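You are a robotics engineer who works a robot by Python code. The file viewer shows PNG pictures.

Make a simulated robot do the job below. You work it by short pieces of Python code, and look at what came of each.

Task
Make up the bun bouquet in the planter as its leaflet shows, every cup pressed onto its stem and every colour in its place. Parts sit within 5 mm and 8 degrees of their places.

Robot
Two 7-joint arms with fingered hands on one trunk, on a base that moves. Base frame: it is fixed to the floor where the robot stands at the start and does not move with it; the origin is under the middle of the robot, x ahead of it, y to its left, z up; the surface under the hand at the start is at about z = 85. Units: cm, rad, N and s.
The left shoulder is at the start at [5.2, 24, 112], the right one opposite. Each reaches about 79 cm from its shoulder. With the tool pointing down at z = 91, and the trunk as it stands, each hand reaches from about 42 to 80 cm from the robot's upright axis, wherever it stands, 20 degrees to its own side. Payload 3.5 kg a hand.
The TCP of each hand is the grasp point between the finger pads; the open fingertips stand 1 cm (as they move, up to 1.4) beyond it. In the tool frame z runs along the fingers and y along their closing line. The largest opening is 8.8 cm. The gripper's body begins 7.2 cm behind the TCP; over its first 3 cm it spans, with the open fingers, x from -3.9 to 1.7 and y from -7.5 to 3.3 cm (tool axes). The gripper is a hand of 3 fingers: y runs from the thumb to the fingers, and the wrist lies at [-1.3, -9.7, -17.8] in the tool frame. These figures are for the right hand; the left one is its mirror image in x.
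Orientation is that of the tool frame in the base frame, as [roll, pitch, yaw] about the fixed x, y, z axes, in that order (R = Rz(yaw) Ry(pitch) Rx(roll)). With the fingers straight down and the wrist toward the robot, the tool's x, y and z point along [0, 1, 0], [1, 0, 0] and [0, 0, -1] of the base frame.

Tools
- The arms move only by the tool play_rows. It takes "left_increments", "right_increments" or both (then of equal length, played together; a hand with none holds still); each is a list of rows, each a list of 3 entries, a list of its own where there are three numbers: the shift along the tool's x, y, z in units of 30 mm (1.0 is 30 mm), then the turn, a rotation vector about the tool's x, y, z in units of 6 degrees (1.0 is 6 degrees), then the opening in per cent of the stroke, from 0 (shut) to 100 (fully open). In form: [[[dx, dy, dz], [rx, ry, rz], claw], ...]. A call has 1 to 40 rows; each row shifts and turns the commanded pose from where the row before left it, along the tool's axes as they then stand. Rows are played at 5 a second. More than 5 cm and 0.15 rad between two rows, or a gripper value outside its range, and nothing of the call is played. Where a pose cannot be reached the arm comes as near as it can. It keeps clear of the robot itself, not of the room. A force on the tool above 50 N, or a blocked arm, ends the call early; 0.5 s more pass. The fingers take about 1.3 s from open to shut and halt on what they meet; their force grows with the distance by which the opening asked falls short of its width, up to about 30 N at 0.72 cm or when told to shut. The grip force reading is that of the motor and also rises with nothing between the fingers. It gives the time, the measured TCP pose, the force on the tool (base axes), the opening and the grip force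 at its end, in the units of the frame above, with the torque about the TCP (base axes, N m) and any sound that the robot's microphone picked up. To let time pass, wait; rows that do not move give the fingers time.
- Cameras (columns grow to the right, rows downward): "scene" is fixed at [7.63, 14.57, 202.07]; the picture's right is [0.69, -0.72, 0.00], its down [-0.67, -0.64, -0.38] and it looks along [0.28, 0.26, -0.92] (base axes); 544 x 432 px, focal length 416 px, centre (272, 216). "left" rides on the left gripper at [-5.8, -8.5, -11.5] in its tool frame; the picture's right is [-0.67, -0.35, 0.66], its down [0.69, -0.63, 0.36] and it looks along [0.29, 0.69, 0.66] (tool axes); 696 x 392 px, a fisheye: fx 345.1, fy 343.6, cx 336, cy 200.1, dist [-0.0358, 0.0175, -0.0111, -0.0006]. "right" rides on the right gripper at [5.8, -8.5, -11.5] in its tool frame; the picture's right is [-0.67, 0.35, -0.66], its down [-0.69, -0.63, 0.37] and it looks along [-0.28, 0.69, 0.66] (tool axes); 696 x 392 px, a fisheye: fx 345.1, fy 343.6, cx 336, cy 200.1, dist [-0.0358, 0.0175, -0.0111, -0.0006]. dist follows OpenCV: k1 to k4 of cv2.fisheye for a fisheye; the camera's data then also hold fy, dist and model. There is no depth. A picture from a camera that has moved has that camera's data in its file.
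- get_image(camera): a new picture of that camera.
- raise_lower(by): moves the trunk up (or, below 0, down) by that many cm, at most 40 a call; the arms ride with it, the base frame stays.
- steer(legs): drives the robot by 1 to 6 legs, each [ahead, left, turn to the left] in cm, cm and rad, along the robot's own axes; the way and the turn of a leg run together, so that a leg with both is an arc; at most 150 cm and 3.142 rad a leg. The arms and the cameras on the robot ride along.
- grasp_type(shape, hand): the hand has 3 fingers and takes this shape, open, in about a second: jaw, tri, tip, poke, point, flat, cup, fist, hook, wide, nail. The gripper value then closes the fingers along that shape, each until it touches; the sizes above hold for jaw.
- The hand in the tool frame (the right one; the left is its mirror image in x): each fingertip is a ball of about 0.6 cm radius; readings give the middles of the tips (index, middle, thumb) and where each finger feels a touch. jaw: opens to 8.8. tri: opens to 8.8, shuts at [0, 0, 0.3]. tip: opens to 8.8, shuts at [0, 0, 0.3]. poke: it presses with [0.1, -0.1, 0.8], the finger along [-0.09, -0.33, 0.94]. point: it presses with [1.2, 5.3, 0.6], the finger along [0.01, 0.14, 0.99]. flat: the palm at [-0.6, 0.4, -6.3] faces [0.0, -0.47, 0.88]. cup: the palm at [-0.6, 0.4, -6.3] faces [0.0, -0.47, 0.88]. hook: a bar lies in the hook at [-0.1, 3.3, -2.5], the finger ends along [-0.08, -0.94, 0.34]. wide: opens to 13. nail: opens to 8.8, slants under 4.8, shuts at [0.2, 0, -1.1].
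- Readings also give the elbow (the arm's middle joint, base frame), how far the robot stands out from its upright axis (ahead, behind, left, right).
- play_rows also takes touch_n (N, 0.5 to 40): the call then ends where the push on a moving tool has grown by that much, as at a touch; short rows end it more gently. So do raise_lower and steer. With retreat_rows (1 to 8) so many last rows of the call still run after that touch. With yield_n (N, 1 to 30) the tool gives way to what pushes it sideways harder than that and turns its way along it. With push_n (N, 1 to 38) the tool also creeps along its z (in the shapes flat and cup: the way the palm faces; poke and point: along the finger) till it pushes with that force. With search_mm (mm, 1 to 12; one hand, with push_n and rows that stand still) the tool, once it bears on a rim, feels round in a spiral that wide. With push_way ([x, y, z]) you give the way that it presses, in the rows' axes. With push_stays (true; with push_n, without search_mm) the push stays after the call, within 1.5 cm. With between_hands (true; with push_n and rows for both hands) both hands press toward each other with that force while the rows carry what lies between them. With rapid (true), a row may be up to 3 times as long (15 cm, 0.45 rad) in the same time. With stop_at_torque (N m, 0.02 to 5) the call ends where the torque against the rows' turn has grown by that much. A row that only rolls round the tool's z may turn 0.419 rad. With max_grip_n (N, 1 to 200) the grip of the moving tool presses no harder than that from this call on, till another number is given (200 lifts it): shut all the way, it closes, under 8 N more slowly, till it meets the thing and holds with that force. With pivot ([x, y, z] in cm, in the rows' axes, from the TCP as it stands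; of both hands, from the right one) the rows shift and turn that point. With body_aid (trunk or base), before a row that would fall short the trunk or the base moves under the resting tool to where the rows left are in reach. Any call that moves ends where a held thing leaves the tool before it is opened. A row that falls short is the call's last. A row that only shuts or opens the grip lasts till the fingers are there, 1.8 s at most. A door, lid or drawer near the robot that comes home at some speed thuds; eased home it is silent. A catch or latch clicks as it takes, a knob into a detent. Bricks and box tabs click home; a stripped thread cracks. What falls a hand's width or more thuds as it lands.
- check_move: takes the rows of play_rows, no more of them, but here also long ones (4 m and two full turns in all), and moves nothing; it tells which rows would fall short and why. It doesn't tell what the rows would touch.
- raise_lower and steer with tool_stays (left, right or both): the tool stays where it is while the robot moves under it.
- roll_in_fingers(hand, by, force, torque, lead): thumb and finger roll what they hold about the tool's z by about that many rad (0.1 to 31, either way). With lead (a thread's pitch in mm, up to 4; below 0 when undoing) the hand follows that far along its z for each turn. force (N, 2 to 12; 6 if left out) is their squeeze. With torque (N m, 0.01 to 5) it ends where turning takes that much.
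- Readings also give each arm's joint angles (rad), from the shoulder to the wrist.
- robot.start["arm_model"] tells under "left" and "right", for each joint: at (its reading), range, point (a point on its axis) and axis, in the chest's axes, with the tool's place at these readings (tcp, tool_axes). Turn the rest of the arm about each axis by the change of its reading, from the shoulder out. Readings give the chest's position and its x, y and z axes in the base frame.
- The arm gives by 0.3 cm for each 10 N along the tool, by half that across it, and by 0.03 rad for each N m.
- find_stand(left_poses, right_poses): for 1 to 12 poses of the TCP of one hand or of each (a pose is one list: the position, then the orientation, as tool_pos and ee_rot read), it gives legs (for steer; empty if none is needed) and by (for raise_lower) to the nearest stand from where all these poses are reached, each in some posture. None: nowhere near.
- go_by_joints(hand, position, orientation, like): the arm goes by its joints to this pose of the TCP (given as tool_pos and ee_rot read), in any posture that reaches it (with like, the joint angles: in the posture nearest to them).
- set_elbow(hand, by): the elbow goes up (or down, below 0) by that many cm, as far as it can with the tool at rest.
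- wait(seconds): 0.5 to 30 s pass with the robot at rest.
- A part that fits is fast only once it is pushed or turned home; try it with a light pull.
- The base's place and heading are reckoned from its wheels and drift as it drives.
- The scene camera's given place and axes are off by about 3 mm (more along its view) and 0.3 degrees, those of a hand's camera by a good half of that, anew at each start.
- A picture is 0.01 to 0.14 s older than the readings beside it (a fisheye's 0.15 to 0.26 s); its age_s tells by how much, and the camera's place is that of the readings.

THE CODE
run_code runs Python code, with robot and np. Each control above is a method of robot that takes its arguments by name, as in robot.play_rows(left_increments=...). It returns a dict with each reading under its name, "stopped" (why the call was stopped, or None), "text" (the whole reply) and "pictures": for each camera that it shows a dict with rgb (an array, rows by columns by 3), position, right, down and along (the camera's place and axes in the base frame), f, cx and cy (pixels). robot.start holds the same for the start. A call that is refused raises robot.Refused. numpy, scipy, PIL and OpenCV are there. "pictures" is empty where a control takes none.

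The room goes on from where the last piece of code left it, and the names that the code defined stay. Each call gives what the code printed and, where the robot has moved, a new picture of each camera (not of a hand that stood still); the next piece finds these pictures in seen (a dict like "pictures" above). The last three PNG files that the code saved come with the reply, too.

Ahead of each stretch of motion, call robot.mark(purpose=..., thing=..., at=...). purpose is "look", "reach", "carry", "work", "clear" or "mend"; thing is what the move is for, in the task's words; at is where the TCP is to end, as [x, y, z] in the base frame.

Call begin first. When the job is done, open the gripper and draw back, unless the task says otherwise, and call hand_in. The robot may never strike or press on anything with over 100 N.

Request:
begin()

```text
The code runs in /workdir/runs/start0.
time: 0.0
left_tool_pos: [34.81, 44.09, 111.23]
left_ee_rot: [3.141, 0.0, 1.568]
left_force: [0.1, 0.2, -0.3]
left_wrist_torque: [-0.01, 0.0, 0.03]
left_opening: 8.77
left_finger_force: 0.1
left_shape: jaw
left_fingertips: [[-0.52, 4.94, 0.12], [0.86, 4.97, 0.31], [-0.01, -5.01, 0.15]]
left_joint angles: [-0.489, 1.503, 1.283, 2.124, 2.248, -1.845, 0.997]
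left_elbow: [2.39, 54.15, 113.6]
right_tool_pos: [40.5, 0.61, 115.21]
right_ee_rot: [-3.141, -0.001, 1.57]
right_force: [-0.8, 0.9, 0.5]
right_wrist_torque: [0.04, -0.02, -0.01]
right_opening: 8.74
right_finger_force: 0.1
right_shape: jaw
right_fingertips: [[0.6, 4.94, 0.23], [-0.89, 4.99, 0.27], [0.01, -5.02, 0.08]]
right_joint angles: [2.402, 0.845, -1.417, 1.998, -2.066, 1.82, -2.033]
right_elbow: [30.04, -29.72, 134.81]
trunk travel left (down, up): [-20.0, 25.5]
robot x, y, heading: [-0.18, -0.14, -0.001]
stands out: [46.9, 23.0, 60.7, 34.7]
chest position: [2.45, 0.3, 112.04]
chest axes: [[0.9849, -0.0003, -0.173], [0.0, 1.0, -0.0016], [0.173, 0.0015, 0.9849]]
at 0 s; pictures: scene, right, left
```

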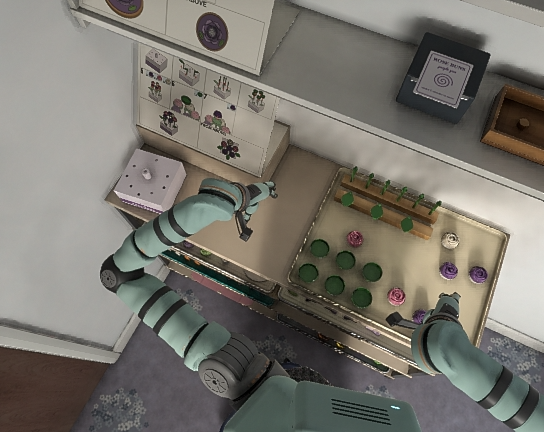

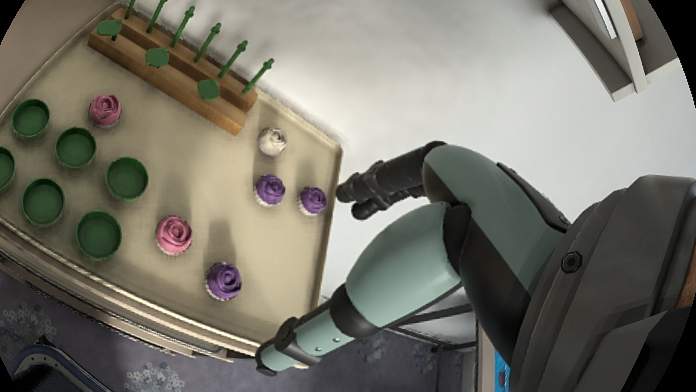

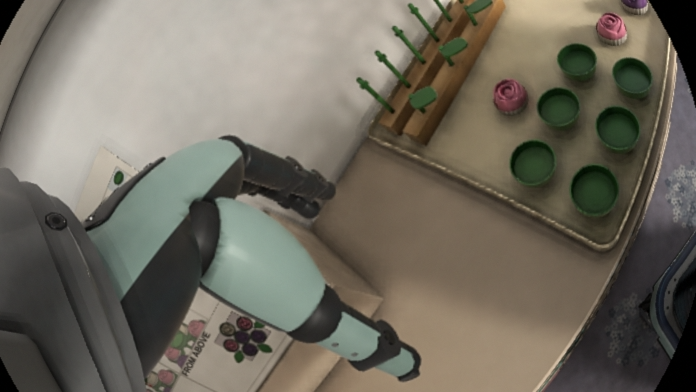

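```python
from PIL import Image
import cv2
print(robot.start.keys())
for k,p in robot.start['pictures'].items():
    print(k,{a:(b if a!='rgb' else b.shape) for a,b in p.items()})
def crop(p,box,s,name):
    im=Image.fromarray(p['rgb'] if isinstance(p,dict) else p).crop(box)
    im=im.resize((int(im.width*s),int(im.height*s)),Image.LANCZOS); im.save(name)
S=robot.start['pictures']['scene']
crop(S,(70,0,300,230),5,'a.png')
crop(S,(270,140,530,380),4.5,'b.png')
print(robot.start['arm_model'])
```

```text
dict_keys(['stopped', 'text', 'time', 'left_tool_pos', 'left_ee_rot', 'left_force', 'left_wrist_torque', 'left_opening', 'left_finger_force', 'left_shape', 'left_fingertips', 'left_joint angles', 'left_elbow', 'right_tool_pos', 'right_ee_rot', 'right_force', 'right_wrist_torque', 'right_opening', 'right_finger_force', 'right_shape', 'right_fingertips', 'right_joint angles', 'right_elbow', 'trunk travel left (down, up)', 'robot x, y, heading', 'stands out', 'chest position', 'chest axes', 'pictures', 'arm_model'])
scene {'position': array([  7.63,  14.57, 202.07]), 'right': array([ 0.689 , -0.7248,  0.    ]), 'down': array([-0.6692, -0.6362, -0.3839]), 'along': array([ 0.2783,  0.2645, -0.9234]), 'f': 416.5, 'cx': 272.0, 'cy': 216.0, 'age_s': 0.042, 'rgb': (432, 544, 3)}
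right {'position': array([ 31.89,   6.4 , 126.81]), 'right': array([ 0.3508, -0.6682,  0.6561]), 'down': array([-0.6289, -0.6872, -0.3637]), 'along': array([ 0.6939, -0.285 , -0.6613]), 'f': 345.1, 'cx': 336.0, 'cy': 200.1, 'fy': 343.6, 'dist': array([-0.0358,  0.0175, -0.0111, -0.0006]), 'model': 'fisheye', 'age_s': 0.174, 'rgb': (392, 696, 3)}
left {'position': array([ 26.2 ,  38.35, 122.84]), 'right': array([-0.3476, -0.6689, -0.6571]), 'down': array([-0.6288,  0.6861, -0.3657]), 'along': array([ 0.6954,  0.286 , -0.6591]), 'f': 345.1, 'cx': 336.0, 'cy': 200.1, 'fy': 343.6, 'dist': array([-0.0358,  0.0175, -0.0111, -0.0006]), 'model': 'fisheye', 'age_s': 0.194, 'rgb': (392, 696, 3)}
{'left': {'at': [-0.48887, 1.50186, 1.28369, 2.12424, 2.24798, -1.84481, 0.99623], 'range': [[-1.15192, 2.96706], [-0.40143, 2.56563], [-2.56563, 2.56563], [0.03491, 2.51327], [-2.86234, 2.86234], [-2.86234, 2.86234], [-3.00197, 3.00197]], 'point': [[3.73, 17.13, 0.11], [2.79, 23.8, 0.34], [1.26, 32.7, 0.1], [-0.38, 53.85, 1.63], [6.23, 52.79, 8.5], [19.02, 44.97, 20.87], [23.04, 44.97, 17.12]], 'axis': [[0.0009, -0.9549, -0.297], [0.8838, 0.1397, -0.4465], [0.1695, -0.9851, 0.0274], [0.7241, 0.1057, -0.6815], [-0.6578, 0.4027, -0.6365], [-0.8617, -0.4695, -0.1923], [-0.7319, -0.0012, 0.6814]], 'slides': [False, False, False, False, False, False, False], 'tcp': [31.66, 43.73, 5.05], 'tool_axes': [[0.0006, 1.0, 0.0024], [0.9847, -0.001, 0.1745], [0.1745, 0.0022, -0.9847]]}, 'right': {'at': [2.4014, 0.84509, -1.41738, 1.99858, -2.06577, 1.8202, -2.03401], 'range': [[-1.15192, 2.96706], [-0.40143, 2.56563], [-2.56563, 2.56563], [0.03491, 2.51327], [-2.86234, 2.86234], [-2.86234, 2.86234], [-3.00197, 3.00197]], 'point': [[3.74, -17.48, 0.06], [5.08, -23.2, 3.36], [10.27, -26.0, 10.2], [23.06,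 -29.79, 26.77], [24.6, -20.39, 27.91], [24.07, -1.1, 25.56], [28.09, -1.08, 21.81]], 'axis': [[-0.0004, -0.9558, 0.294], [0.7398, -0.1981, -0.643], [0.5751, -0.3098, 0.7571], [-0.7844, 0.0538, 0.6179], [-0.0273, 0.9923, -0.121], [-0.1631, 0.389, -0.9067], [0.7312, 0.0025, -0.6821]], 'slides': [False, False, False, False, False, False, False], 'tcp': [36.7, 0.23, 9.73], 'tool_axes': [[-0.0011, 1.0, 0.0025], [0.9848, 0.0007, 0.1735], [0.1735, 0.0026, -0.9848]]}}
at 0 s; pictures: a.png, b.png
```

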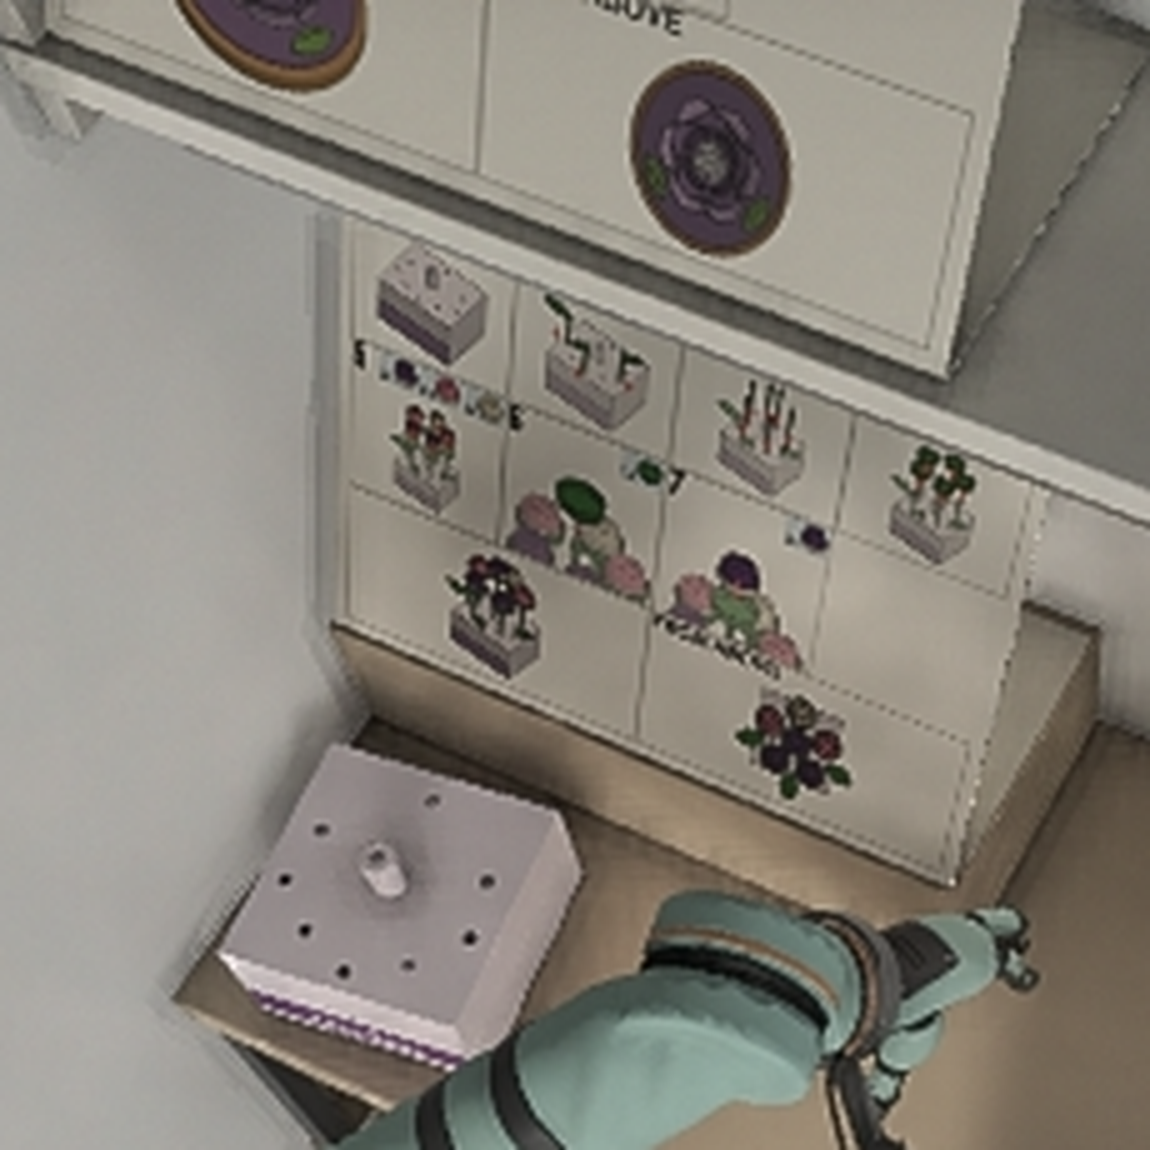

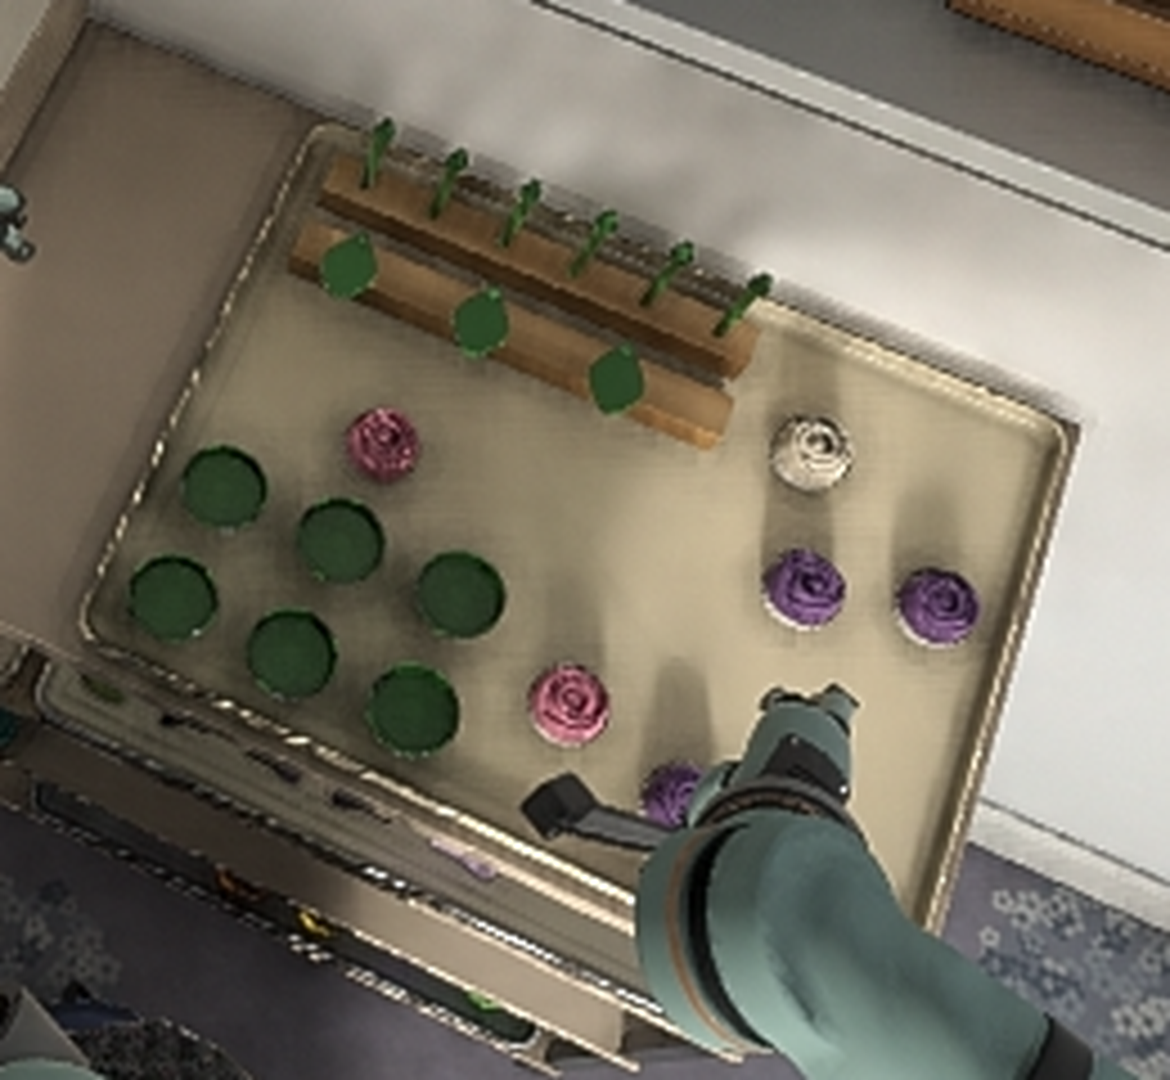

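```python
from scipy.spatial.transform import Rotation as Rot
from scipy.optimize import least_squares
np.set_printoptions(precision=2,suppress=True,linewidth=160)
def unit(v):
    v=np.array(v,float); return v/np.linalg.norm(v)
def ray(p,u,v):
    if p.get('model')=='fisheye':
        x=(u-p['cx'])/p['f']; y=(v-p['cy'])/p['fy']; td=np.hypot(x,y); k=p['dist']; t=td
        for _ in range(20):
            t=td/(1+k[0]*t**2+k[1]*t**4+k[2]*t**6+k[3]*t**8)
        s=np.sin(t)/max(td,1e-9); d=np.array([x*s,y*s,np.cos(t)])
    else:
        d=np.array([(u-p['cx'])/p['f'],(v-p['cy'])/p['f'],1])
    return unit(d[0]*np.array(p['right'])+d[1]*np.array(p['down'])+d[2]*np.array(p['along']))
def proj(p,X):
    X=np.asarray(X,float); d=X-np.array(p['position'])
    x=d@np.array(p['right']); y=d@np.array(p['down']); z=d@np.array(p['along'])
    if p.get('model')=='fisheye':
        r=np.hypot(x,y); t=np.arctan2(r,z); k=p['dist']
        td=t*(1+k[0]*t**2+k[1]*t**4+k[2]*t**6+k[3]*t**8); s=td/np.maximum(r,1e-9)
        return np.stack([p['cx']+p['f']*x*s,p['cy']+p['fy']*y*s],-1)
    return np.stack([p['cx']+p['f']*x/z,p['cy']+p['f']*y/z],-1)
def atz(p,u,v,z):
    d=ray(p,u,v); o=np.array(p['position']); return o+d*(z-o[2])/d[2]
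def tri(obs):
    A=np.zeros((3,3));b=np.zeros(3);L=[]
    for p,u,v in obs:
        d=ray(p,u,v);o=np.array(p['position']);M=np.eye(3)-np.outer(d,d);A+=M;b+=M@o;L.append((M,o))
    X=np.linalg.solve(A,b); return X,np.array([np.linalg.norm(M@(X-o)) for M,o in L])
def getp(cam):
    r=robot.get_image(camera=cam)
    return r['pictures'][cam] if 'pictures' in r else r
def avg(cam,n=6):
    ps=[getp(cam) for _ in range(n)]
    p=dict(ps[-1]); p['rgb']=np.clip(np.mean([q['rgb'].astype(float) for q in ps],0)+.5,0,255).astype(np.uint8); return p
S0=avg('scene',10);L0=avg('left',6);R0=avg('right',6)
print(S0['position'],S0['age_s'])
crop(S0,(125,35,285,180),7,'a.png')
crop(L0,(130,240,330,392),6,'b.png')
for n,(u,v) in dict(tl=(105,198),back_l=(144,144),backr=(290,143),trayFL=(288,279),trayBL=(340,167),trayBR=(509,233),trayFR=(478,346)).items(): print(n,atz(S0,u,v,85))
```

```text
[  7.63  14.57 202.07] 0.042
tl [11.63 89.79 85.  ]
back_l [32.52 96.15 85.  ]
backr [65.8 61.7 85. ]
trayFL [31.91 31.32 85.  ]
trayBL [70.22 44.03 85.  ]
trayBR [87.8  -7.11 85.  ]
trayFR [ 53.66 -18.26  85.  ]
at 0 s; pictures: a.png, b.png
```

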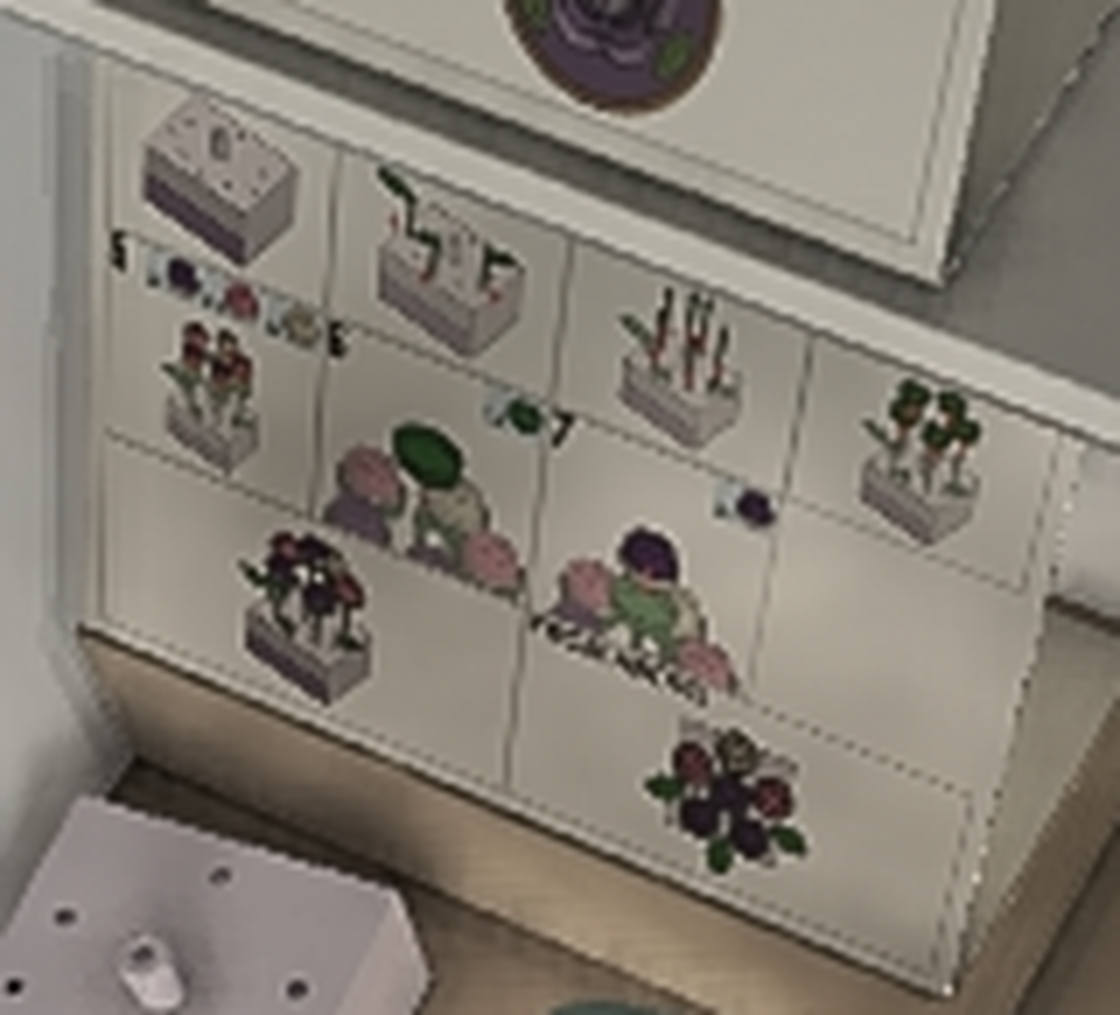

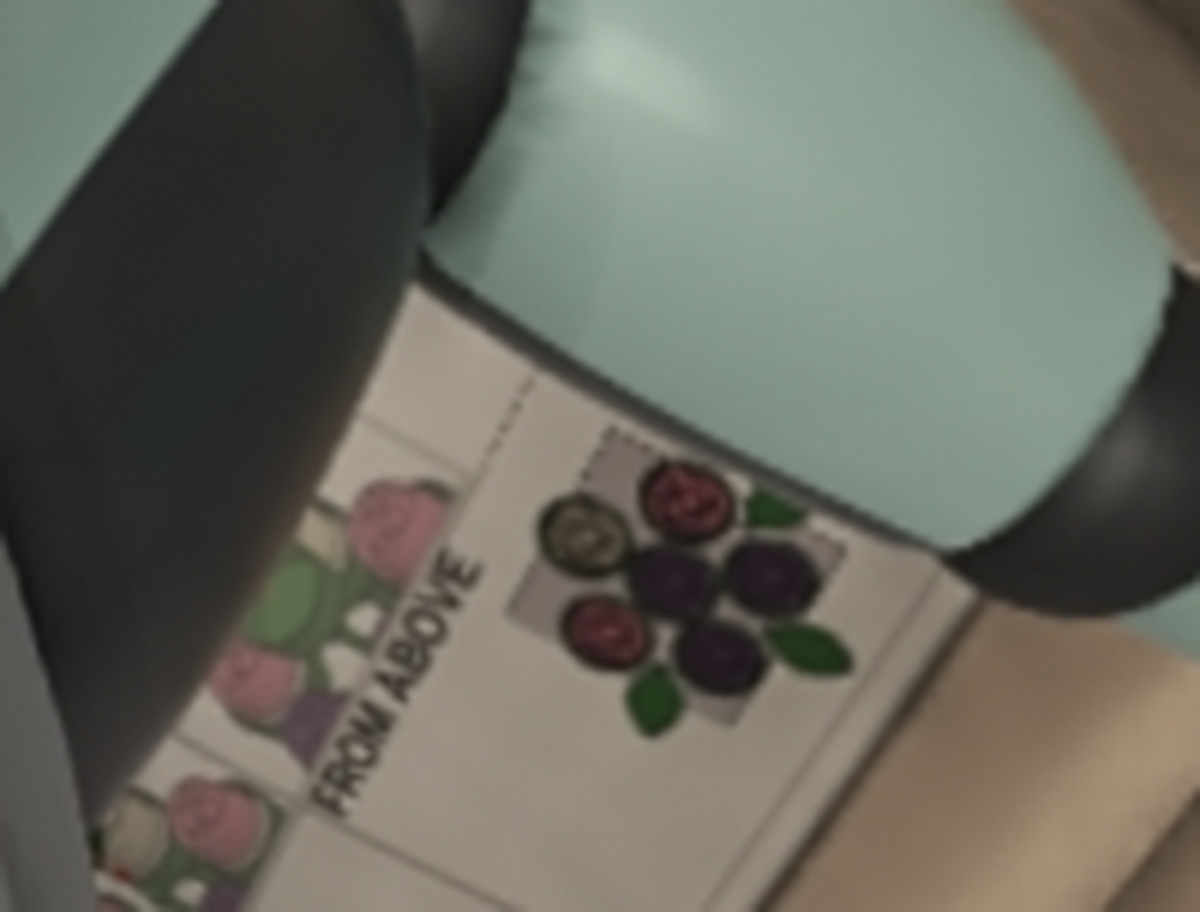

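```python
def gcrop(p,box,s,name,step=10,pts=None):
    im=Image.fromarray(p['rgb'] if isinstance(p,dict) else p).crop(box)
    im=np.array(im.resize((int(im.width*s),int(im.height*s)),Image.BICUBIC))
    H,W=im.shape[:2]
    for u in range((box[0]//step+1)*step,box[2],step):
        x=int((u+.5-box[0])*s); cv2.line(im,(x,0),(x,8),(255,255,0),1); cv2.line(im,(x,H-8),(x,H),(255,255,0),1)
        if u%(2*step)==0: cv2.putText(im,str(u),(x-14,22),0,.45,(255,255,0),1,cv2.LINE_AA)
    for v in range((box[1]//step+1)*step,box[3],step):
        y=int((v+.5-box[1])*s); cv2.line(im,(0,y),(8,y),(255,255,0),1); cv2.line(im,(W-8,y),(W,y),(255,255,0),1)
        if v%(2*step)==0: cv2.putText(im,str(v),(10,y+5),0,.45,(255,255,0),1,cv2.LINE_AA)
    if pts is not None:
        for q in np.atleast_2d(pts):
            cv2.circle(im,(int((q[0]+.5-box[0])*s),int((q[1]+.5-box[1])*s)),2,(255,0,0),-1)
    Image.fromarray(im).save(name)
gcrop(R0,(0,0,350,310),3.5,'a.png')
gcrop(L0,(340,0,680,260),3.6,'b.png')
gcrop(S0,(95,135,205,225),10,'c.png')
```

```text
at 0 s; pictures: a.png, b.png, c.png
```

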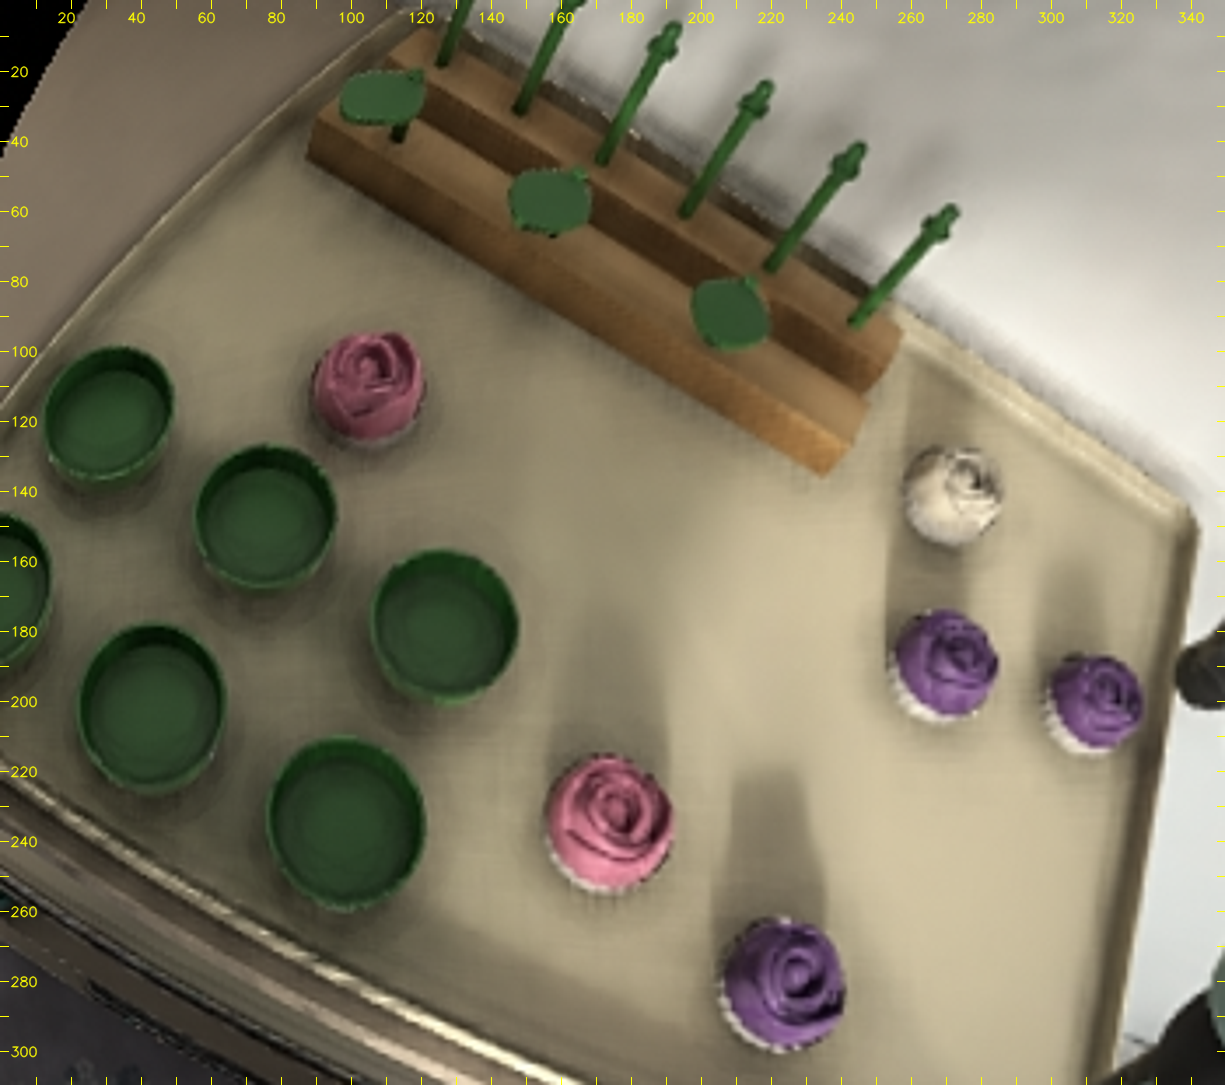

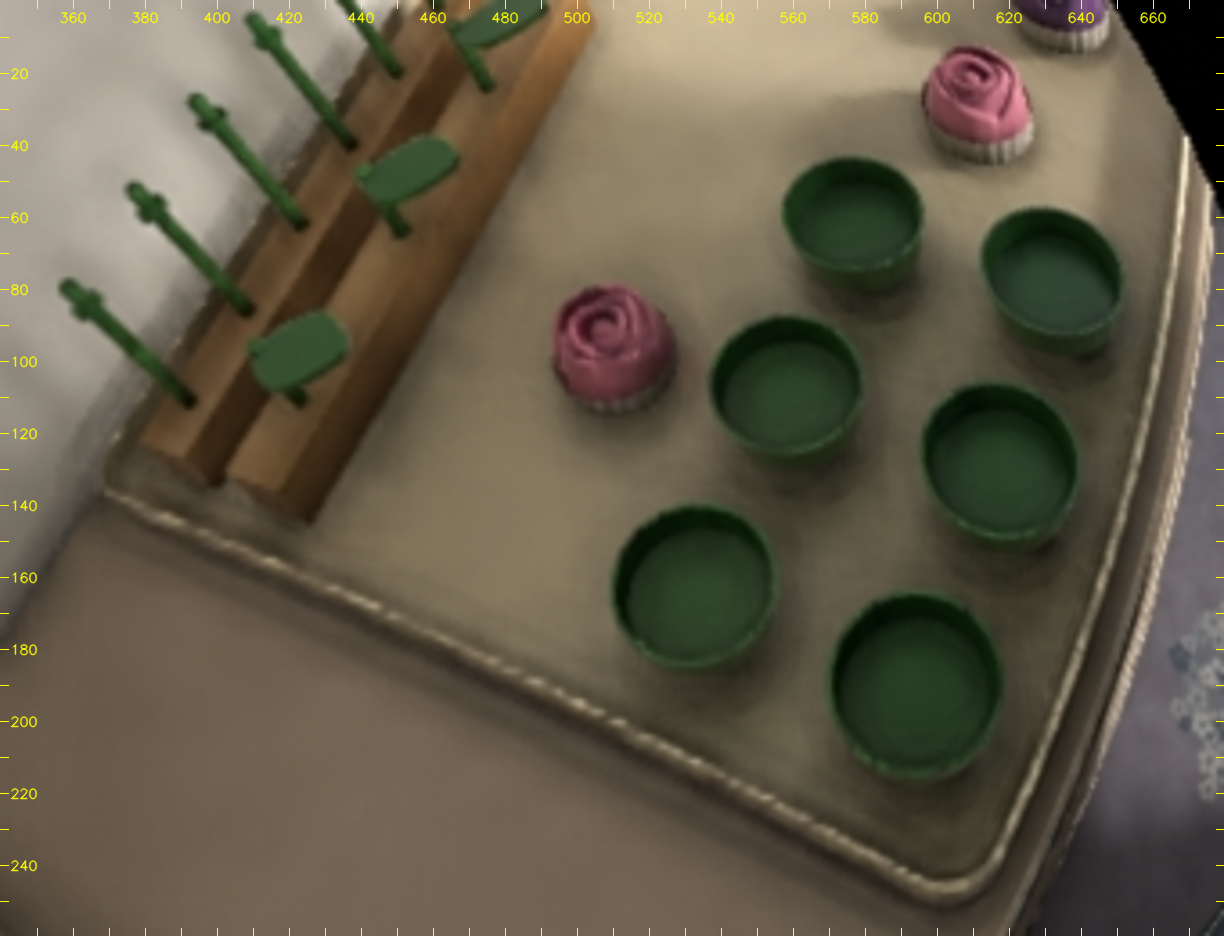

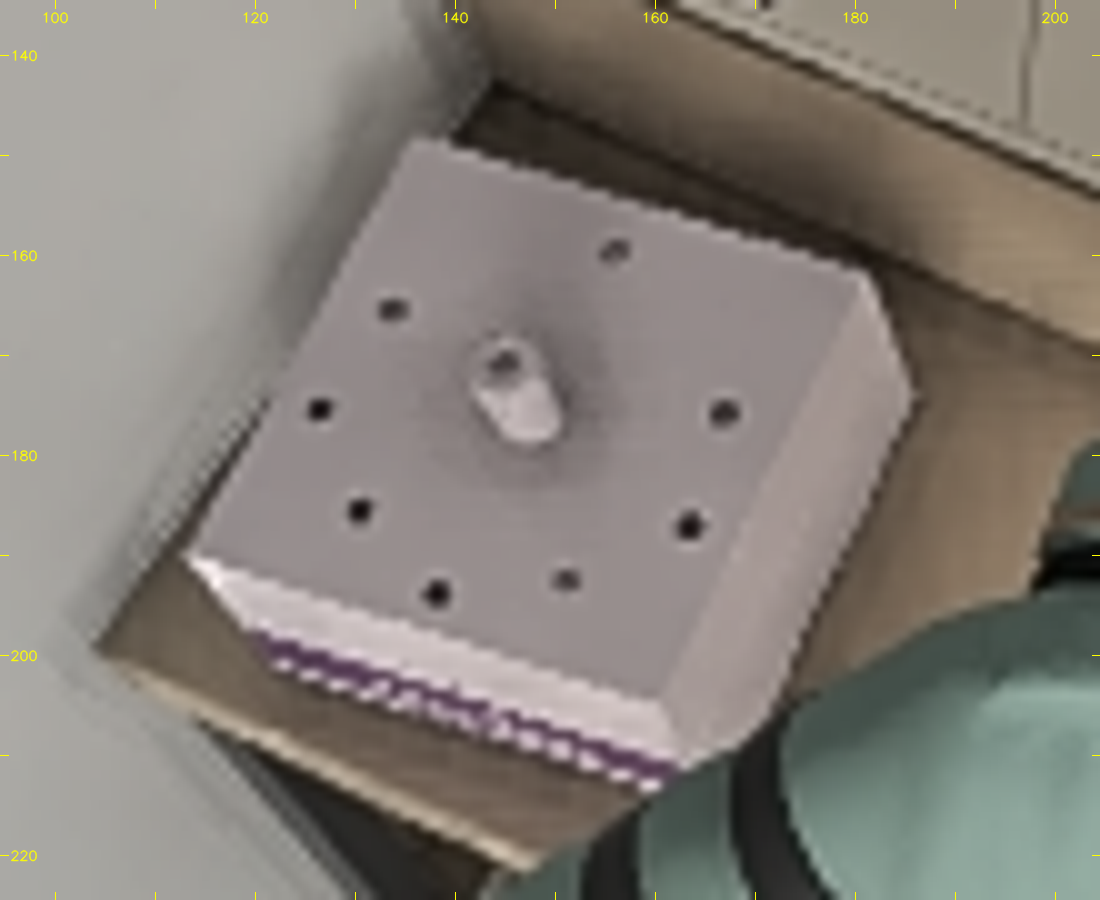

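```python
def rp(x,y): return (R0,x/3.5-.5,y/3.5-.5)
def lp(x,y): return (L0,340+x/3.6-.5,y/3.6-.5)
def sp(x,y): return (S0,270+x/4.5-.5,140+y/4.5-.5)
T=dict(
s1b=[rp(443,65),lp(190,403),sp(367,185)],s2b=[rp(520,112),lp(248,312),sp(436,213)],s3b=[rp(602,163),lp(301,226),sp(507,243)],
s4b=[rp(685,215),lp(350,146),sp(576,272)],s5b=[rp(770,270),lp(397,74),sp(648,301)],s6b=[rp(854,323),sp(722,331)],
s1t=[lp(67,286),sp(388,122)],s3t=[rp(673,27),lp(196,100),sp(535,184)],s4t=[rp(766,86),lp(254,17),sp(611,214)],s6t=[rp(952,210),sp(766,277)],
l1b=[rp(398,138),lp(301,403)],l1t=[rp(416,76),lp(256,347),sp(364,238)],l2t=[rp(581,174),lp(362,174),sp(494,294)],l1c=[rp(382,97),lp(298,352),sp(349,267)],l2c=[rp(550,202),lp(408,171),sp(481,324)],l3c=[rp(730,315),sp(616,381)],
c1=[rp(109,414),lp(694,586),sp(224,486)],c2=[rp(265,516),lp(787,386),sp(341,540)],c3=[rp(444,625),lp(853,214),sp(461,594)],
c4=[lp(916,685),sp(173,597)],c5=[rp(152,706),lp(999,463),sp(291,654)],c6=[rp(346,823),lp(1052,273),sp(413,710)],
p1=[rp(372,366),lp(606,322),sp(386,437)],p2=[rp(615,808),lp(973,72),sp(572,698)],w=[rp(969,475),sp(820,445)],v1=[rp(962,656),sp(811,583)],v2=[rp(1109,692),sp(946,600)],
trayBL=[lp(104,490),sp(318,125)],rackFL=[rp(306,157),lp(309,521),sp(289,270)],rackFR=[rp(824,476),sp(709,449)])
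P={}
for k,o in T.items():
    P[k],e=tri(o); print(k,P[k],e)
d=P['s6b']-P['s1b'];print(np.degrees(np.arctan2(d[1],d[0])))
```

```text
s1b [67.62 37.72 87.81] [0.25 0.34 0.21]
s2b [69.09 32.93 87.88] [0.25 0.3  0.17]
s3b [70.61 28.09 87.92] [0.25 0.34 0.15]
s4b [71.98 23.36 88.1 ] [0.28 0.35 0.16]
s5b [73.52 18.58 88.07] [0.27 0.3  0.13]
s6b [75.29 13.83 87.64] [0.01 0.01]
s1t [66.83 37.75 97.34] [0.01 0.01]
s3t [70.27 28.18 96.71] [0.26 0.26 0.22]
s4t [71.75 23.38 96.79] [0.27 0.22 0.22]
s6t [74.98 13.91 96.5 ] [0.14 0.14]
l1b [62.96 34.61 87.67] [0.21 0.21]
l1t [62.35 34.49 91.87] [0.24 0.28 0.25]
l2t [65.1  25.89 91.93] [0.27 0.3  0.32]
l1c [59.82 33.74 92.42] [0.25 0.28 0.28]
l2c [62.51 25.11 92.45] [0.28 0.31 0.27]
l3c [65.37 16.56 92.04] [0.19 0.19]
c1 [44.67 30.45 87.39] [0.18 0.22 0.34]
c2 [46.98 22.73 87.68] [0.19 0.18 0.3 ]
c3 [49.35 15.07 87.91] [0.2  0.19 0.26]
c4 [36.61 28.13 88.4 ] [0.12 0.12]
c5 [39.35 20.29 87.45] [0.2  0.19 0.36]
c6 [41.73 12.63 87.76] [0.22 0.19 0.34]
p1 [54.   24.9  88.33] [0.25 0.18 0.34]
p2 [48.63  6.18 88.78] [0.2  0.2  0.28]
w [72.39  4.63 88.8 ] [0.04 0.04]
v1 [64.27 -0.23 88.96] [0.16 0.16]
v2 [69.45 -6.89 88.36] [0.04 0.04]
trayBL [69.02 43.37 87.16] [0.02 0.02]
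rackFL [60.1  37.89 85.36] [0.23 0.3  0.2 ]
rackFR [69.19  9.41 85.21] [0.11 0.11]
-72.1993588048905
at 0 s; pictures: none, as the robot has not moved
```

```python
TH=np.radians(17.6)
A=np.array([np.cos(TH),np.sin(TH),0]);B=np.array([-np.sin(TH),np.cos(TH),0]);Z=np.array([0,0,1.])
CM=np.stack([A,B,Z],1)
def toC(X): return np.asarray(X)@CM
def frC(X): return np.asarray(X,float)@CM.T
def rect(p,z,a0,a1,b0,b1,s,name=None,step=5,grid=True):
    aa=a1-(np.arange(int((a1-a0)*s))+.5)/s; bb=b1-(np.arange(int((b1-b0)*s))+.5)/s
    Bb,Aa=np.meshgrid(bb,aa); X=frC(np.stack([Aa,Bb,np.full_like(Aa,z)],-1))
    uv=proj(p,X).astype(np.float32); im=cv2.remap(p['rgb'],uv[...,0],uv[...,1],cv2.INTER_CUBIC)
    if grid:
        for a in np.arange(np.ceil(a0/step)*step,a1,step):
            y=int((a1-a)*s); cv2.line(im,(0,y),(10,y),(255,255,0),1); cv2.putText(im,'%g'%a,(12,y+4),0,.4,(255,255,0),1,cv2.LINE_AA)
            for b in np.arange(np.ceil(b0/step)*step,b1,step):
                cv2.circle(im,(int((b1-b)*s),y),1,(255,255,0),-1)
        for b in np.arange(np.ceil(b0/step)*step,b1,step):
            x=int((b1-b)*s); cv2.line(im,(x,0),(x,10),(255,255,0),1); cv2.putText(im,'%g'%b,(x-8,22),0,.4,(255,255,0),1,cv2.LINE_AA)
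    if name: Image.fromarray(im).save(name)
    return im
rect(S0,85,-10,110,-50,110,8,'a.png',10)
for k in P: print(k,toC(P[k]))
for n,(u,v) in dict(FL=(104,199.5),cornerLeafStandL=(144,143),standFR=(266,179),standBR=(290,145),pl_BR=(186,174),pl_FL=(122,201.5)).items(): print(n,toC(atz(S0,u,v,85)))
for z in (90,91,92,93): print(z,[toC(atz(S0,u,v,z))[:2] for u,v in [(135.5,148),(181,161.5),(160.5,205),(113,190)]])
```

```text
s1b [75.86 15.5  87.81]
s2b [75.82 10.5  87.88]
s3b [75.79  5.43 87.92]
s4b [75.67  0.5  88.1 ]
s5b [75.7  -4.52 88.07]
s6b [75.94 -9.58 87.64]
s1t [75.11 15.78 97.34]
s3t [75.5   5.61 96.71]
s4t [75.46  0.59 96.79]
s6t [75.67 -9.41 96.5 ]
l1b [70.48 13.95 87.67]
l1t [69.86 14.03 91.87]
l2t [69.88  5.   91.93]
l1c [67.22 14.08 92.42]
l2c [67.17  5.03 92.45]
l3c [67.32 -3.98 92.04]
c1 [51.79 15.52 87.39]
c2 [51.66  7.46 87.68]
c3 [51.6  -0.56 87.91]
c4 [43.4  15.74 88.4 ]
c5 [43.64  7.44 87.45]
c6 [43.59 -0.58 87.76]
p1 [59.    7.4  88.33]
p2 [48.23 -8.81 88.78]
w [ 70.4  -17.47  88.8 ]
v1 [ 61.2  -19.65  88.96]
v2 [ 64.12 -27.57  88.36]
trayBL [78.9  20.47 87.16]
rackFL [68.74 17.94 85.36]
rackFR [ 68.8  -11.96  85.21]
FL [37.67 82.05 85.  ]
cornerLeafStandL [60.4  82.02 85.  ]
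standFR [66.01 40.12 85.  ]
standBR [80.68 38.6  85.  ]
pl_BR [56.49 63.77 85.  ]
pl_FL [39.54 76.66 85.  ]
90 [array([55.61, 80.41]), array([57.66, 65.14]), array([42.36, 63.04]), array([40.34, 78.43])]
91 [array([55.22, 79.8 ]), array([57.25, 64.66]), array([42.09, 62.58]), array([40.08, 77.83])]
92 [array([54.82, 79.18]), array([56.84, 64.19]), array([41.81, 62.12]), array([39.83, 77.23])]
93 [array([54.43, 78.57]), array([56.43, 63.71]), array([41.54, 61.67]), array([39.57, 76.64])]
at 0 s; pictures: a.png
```

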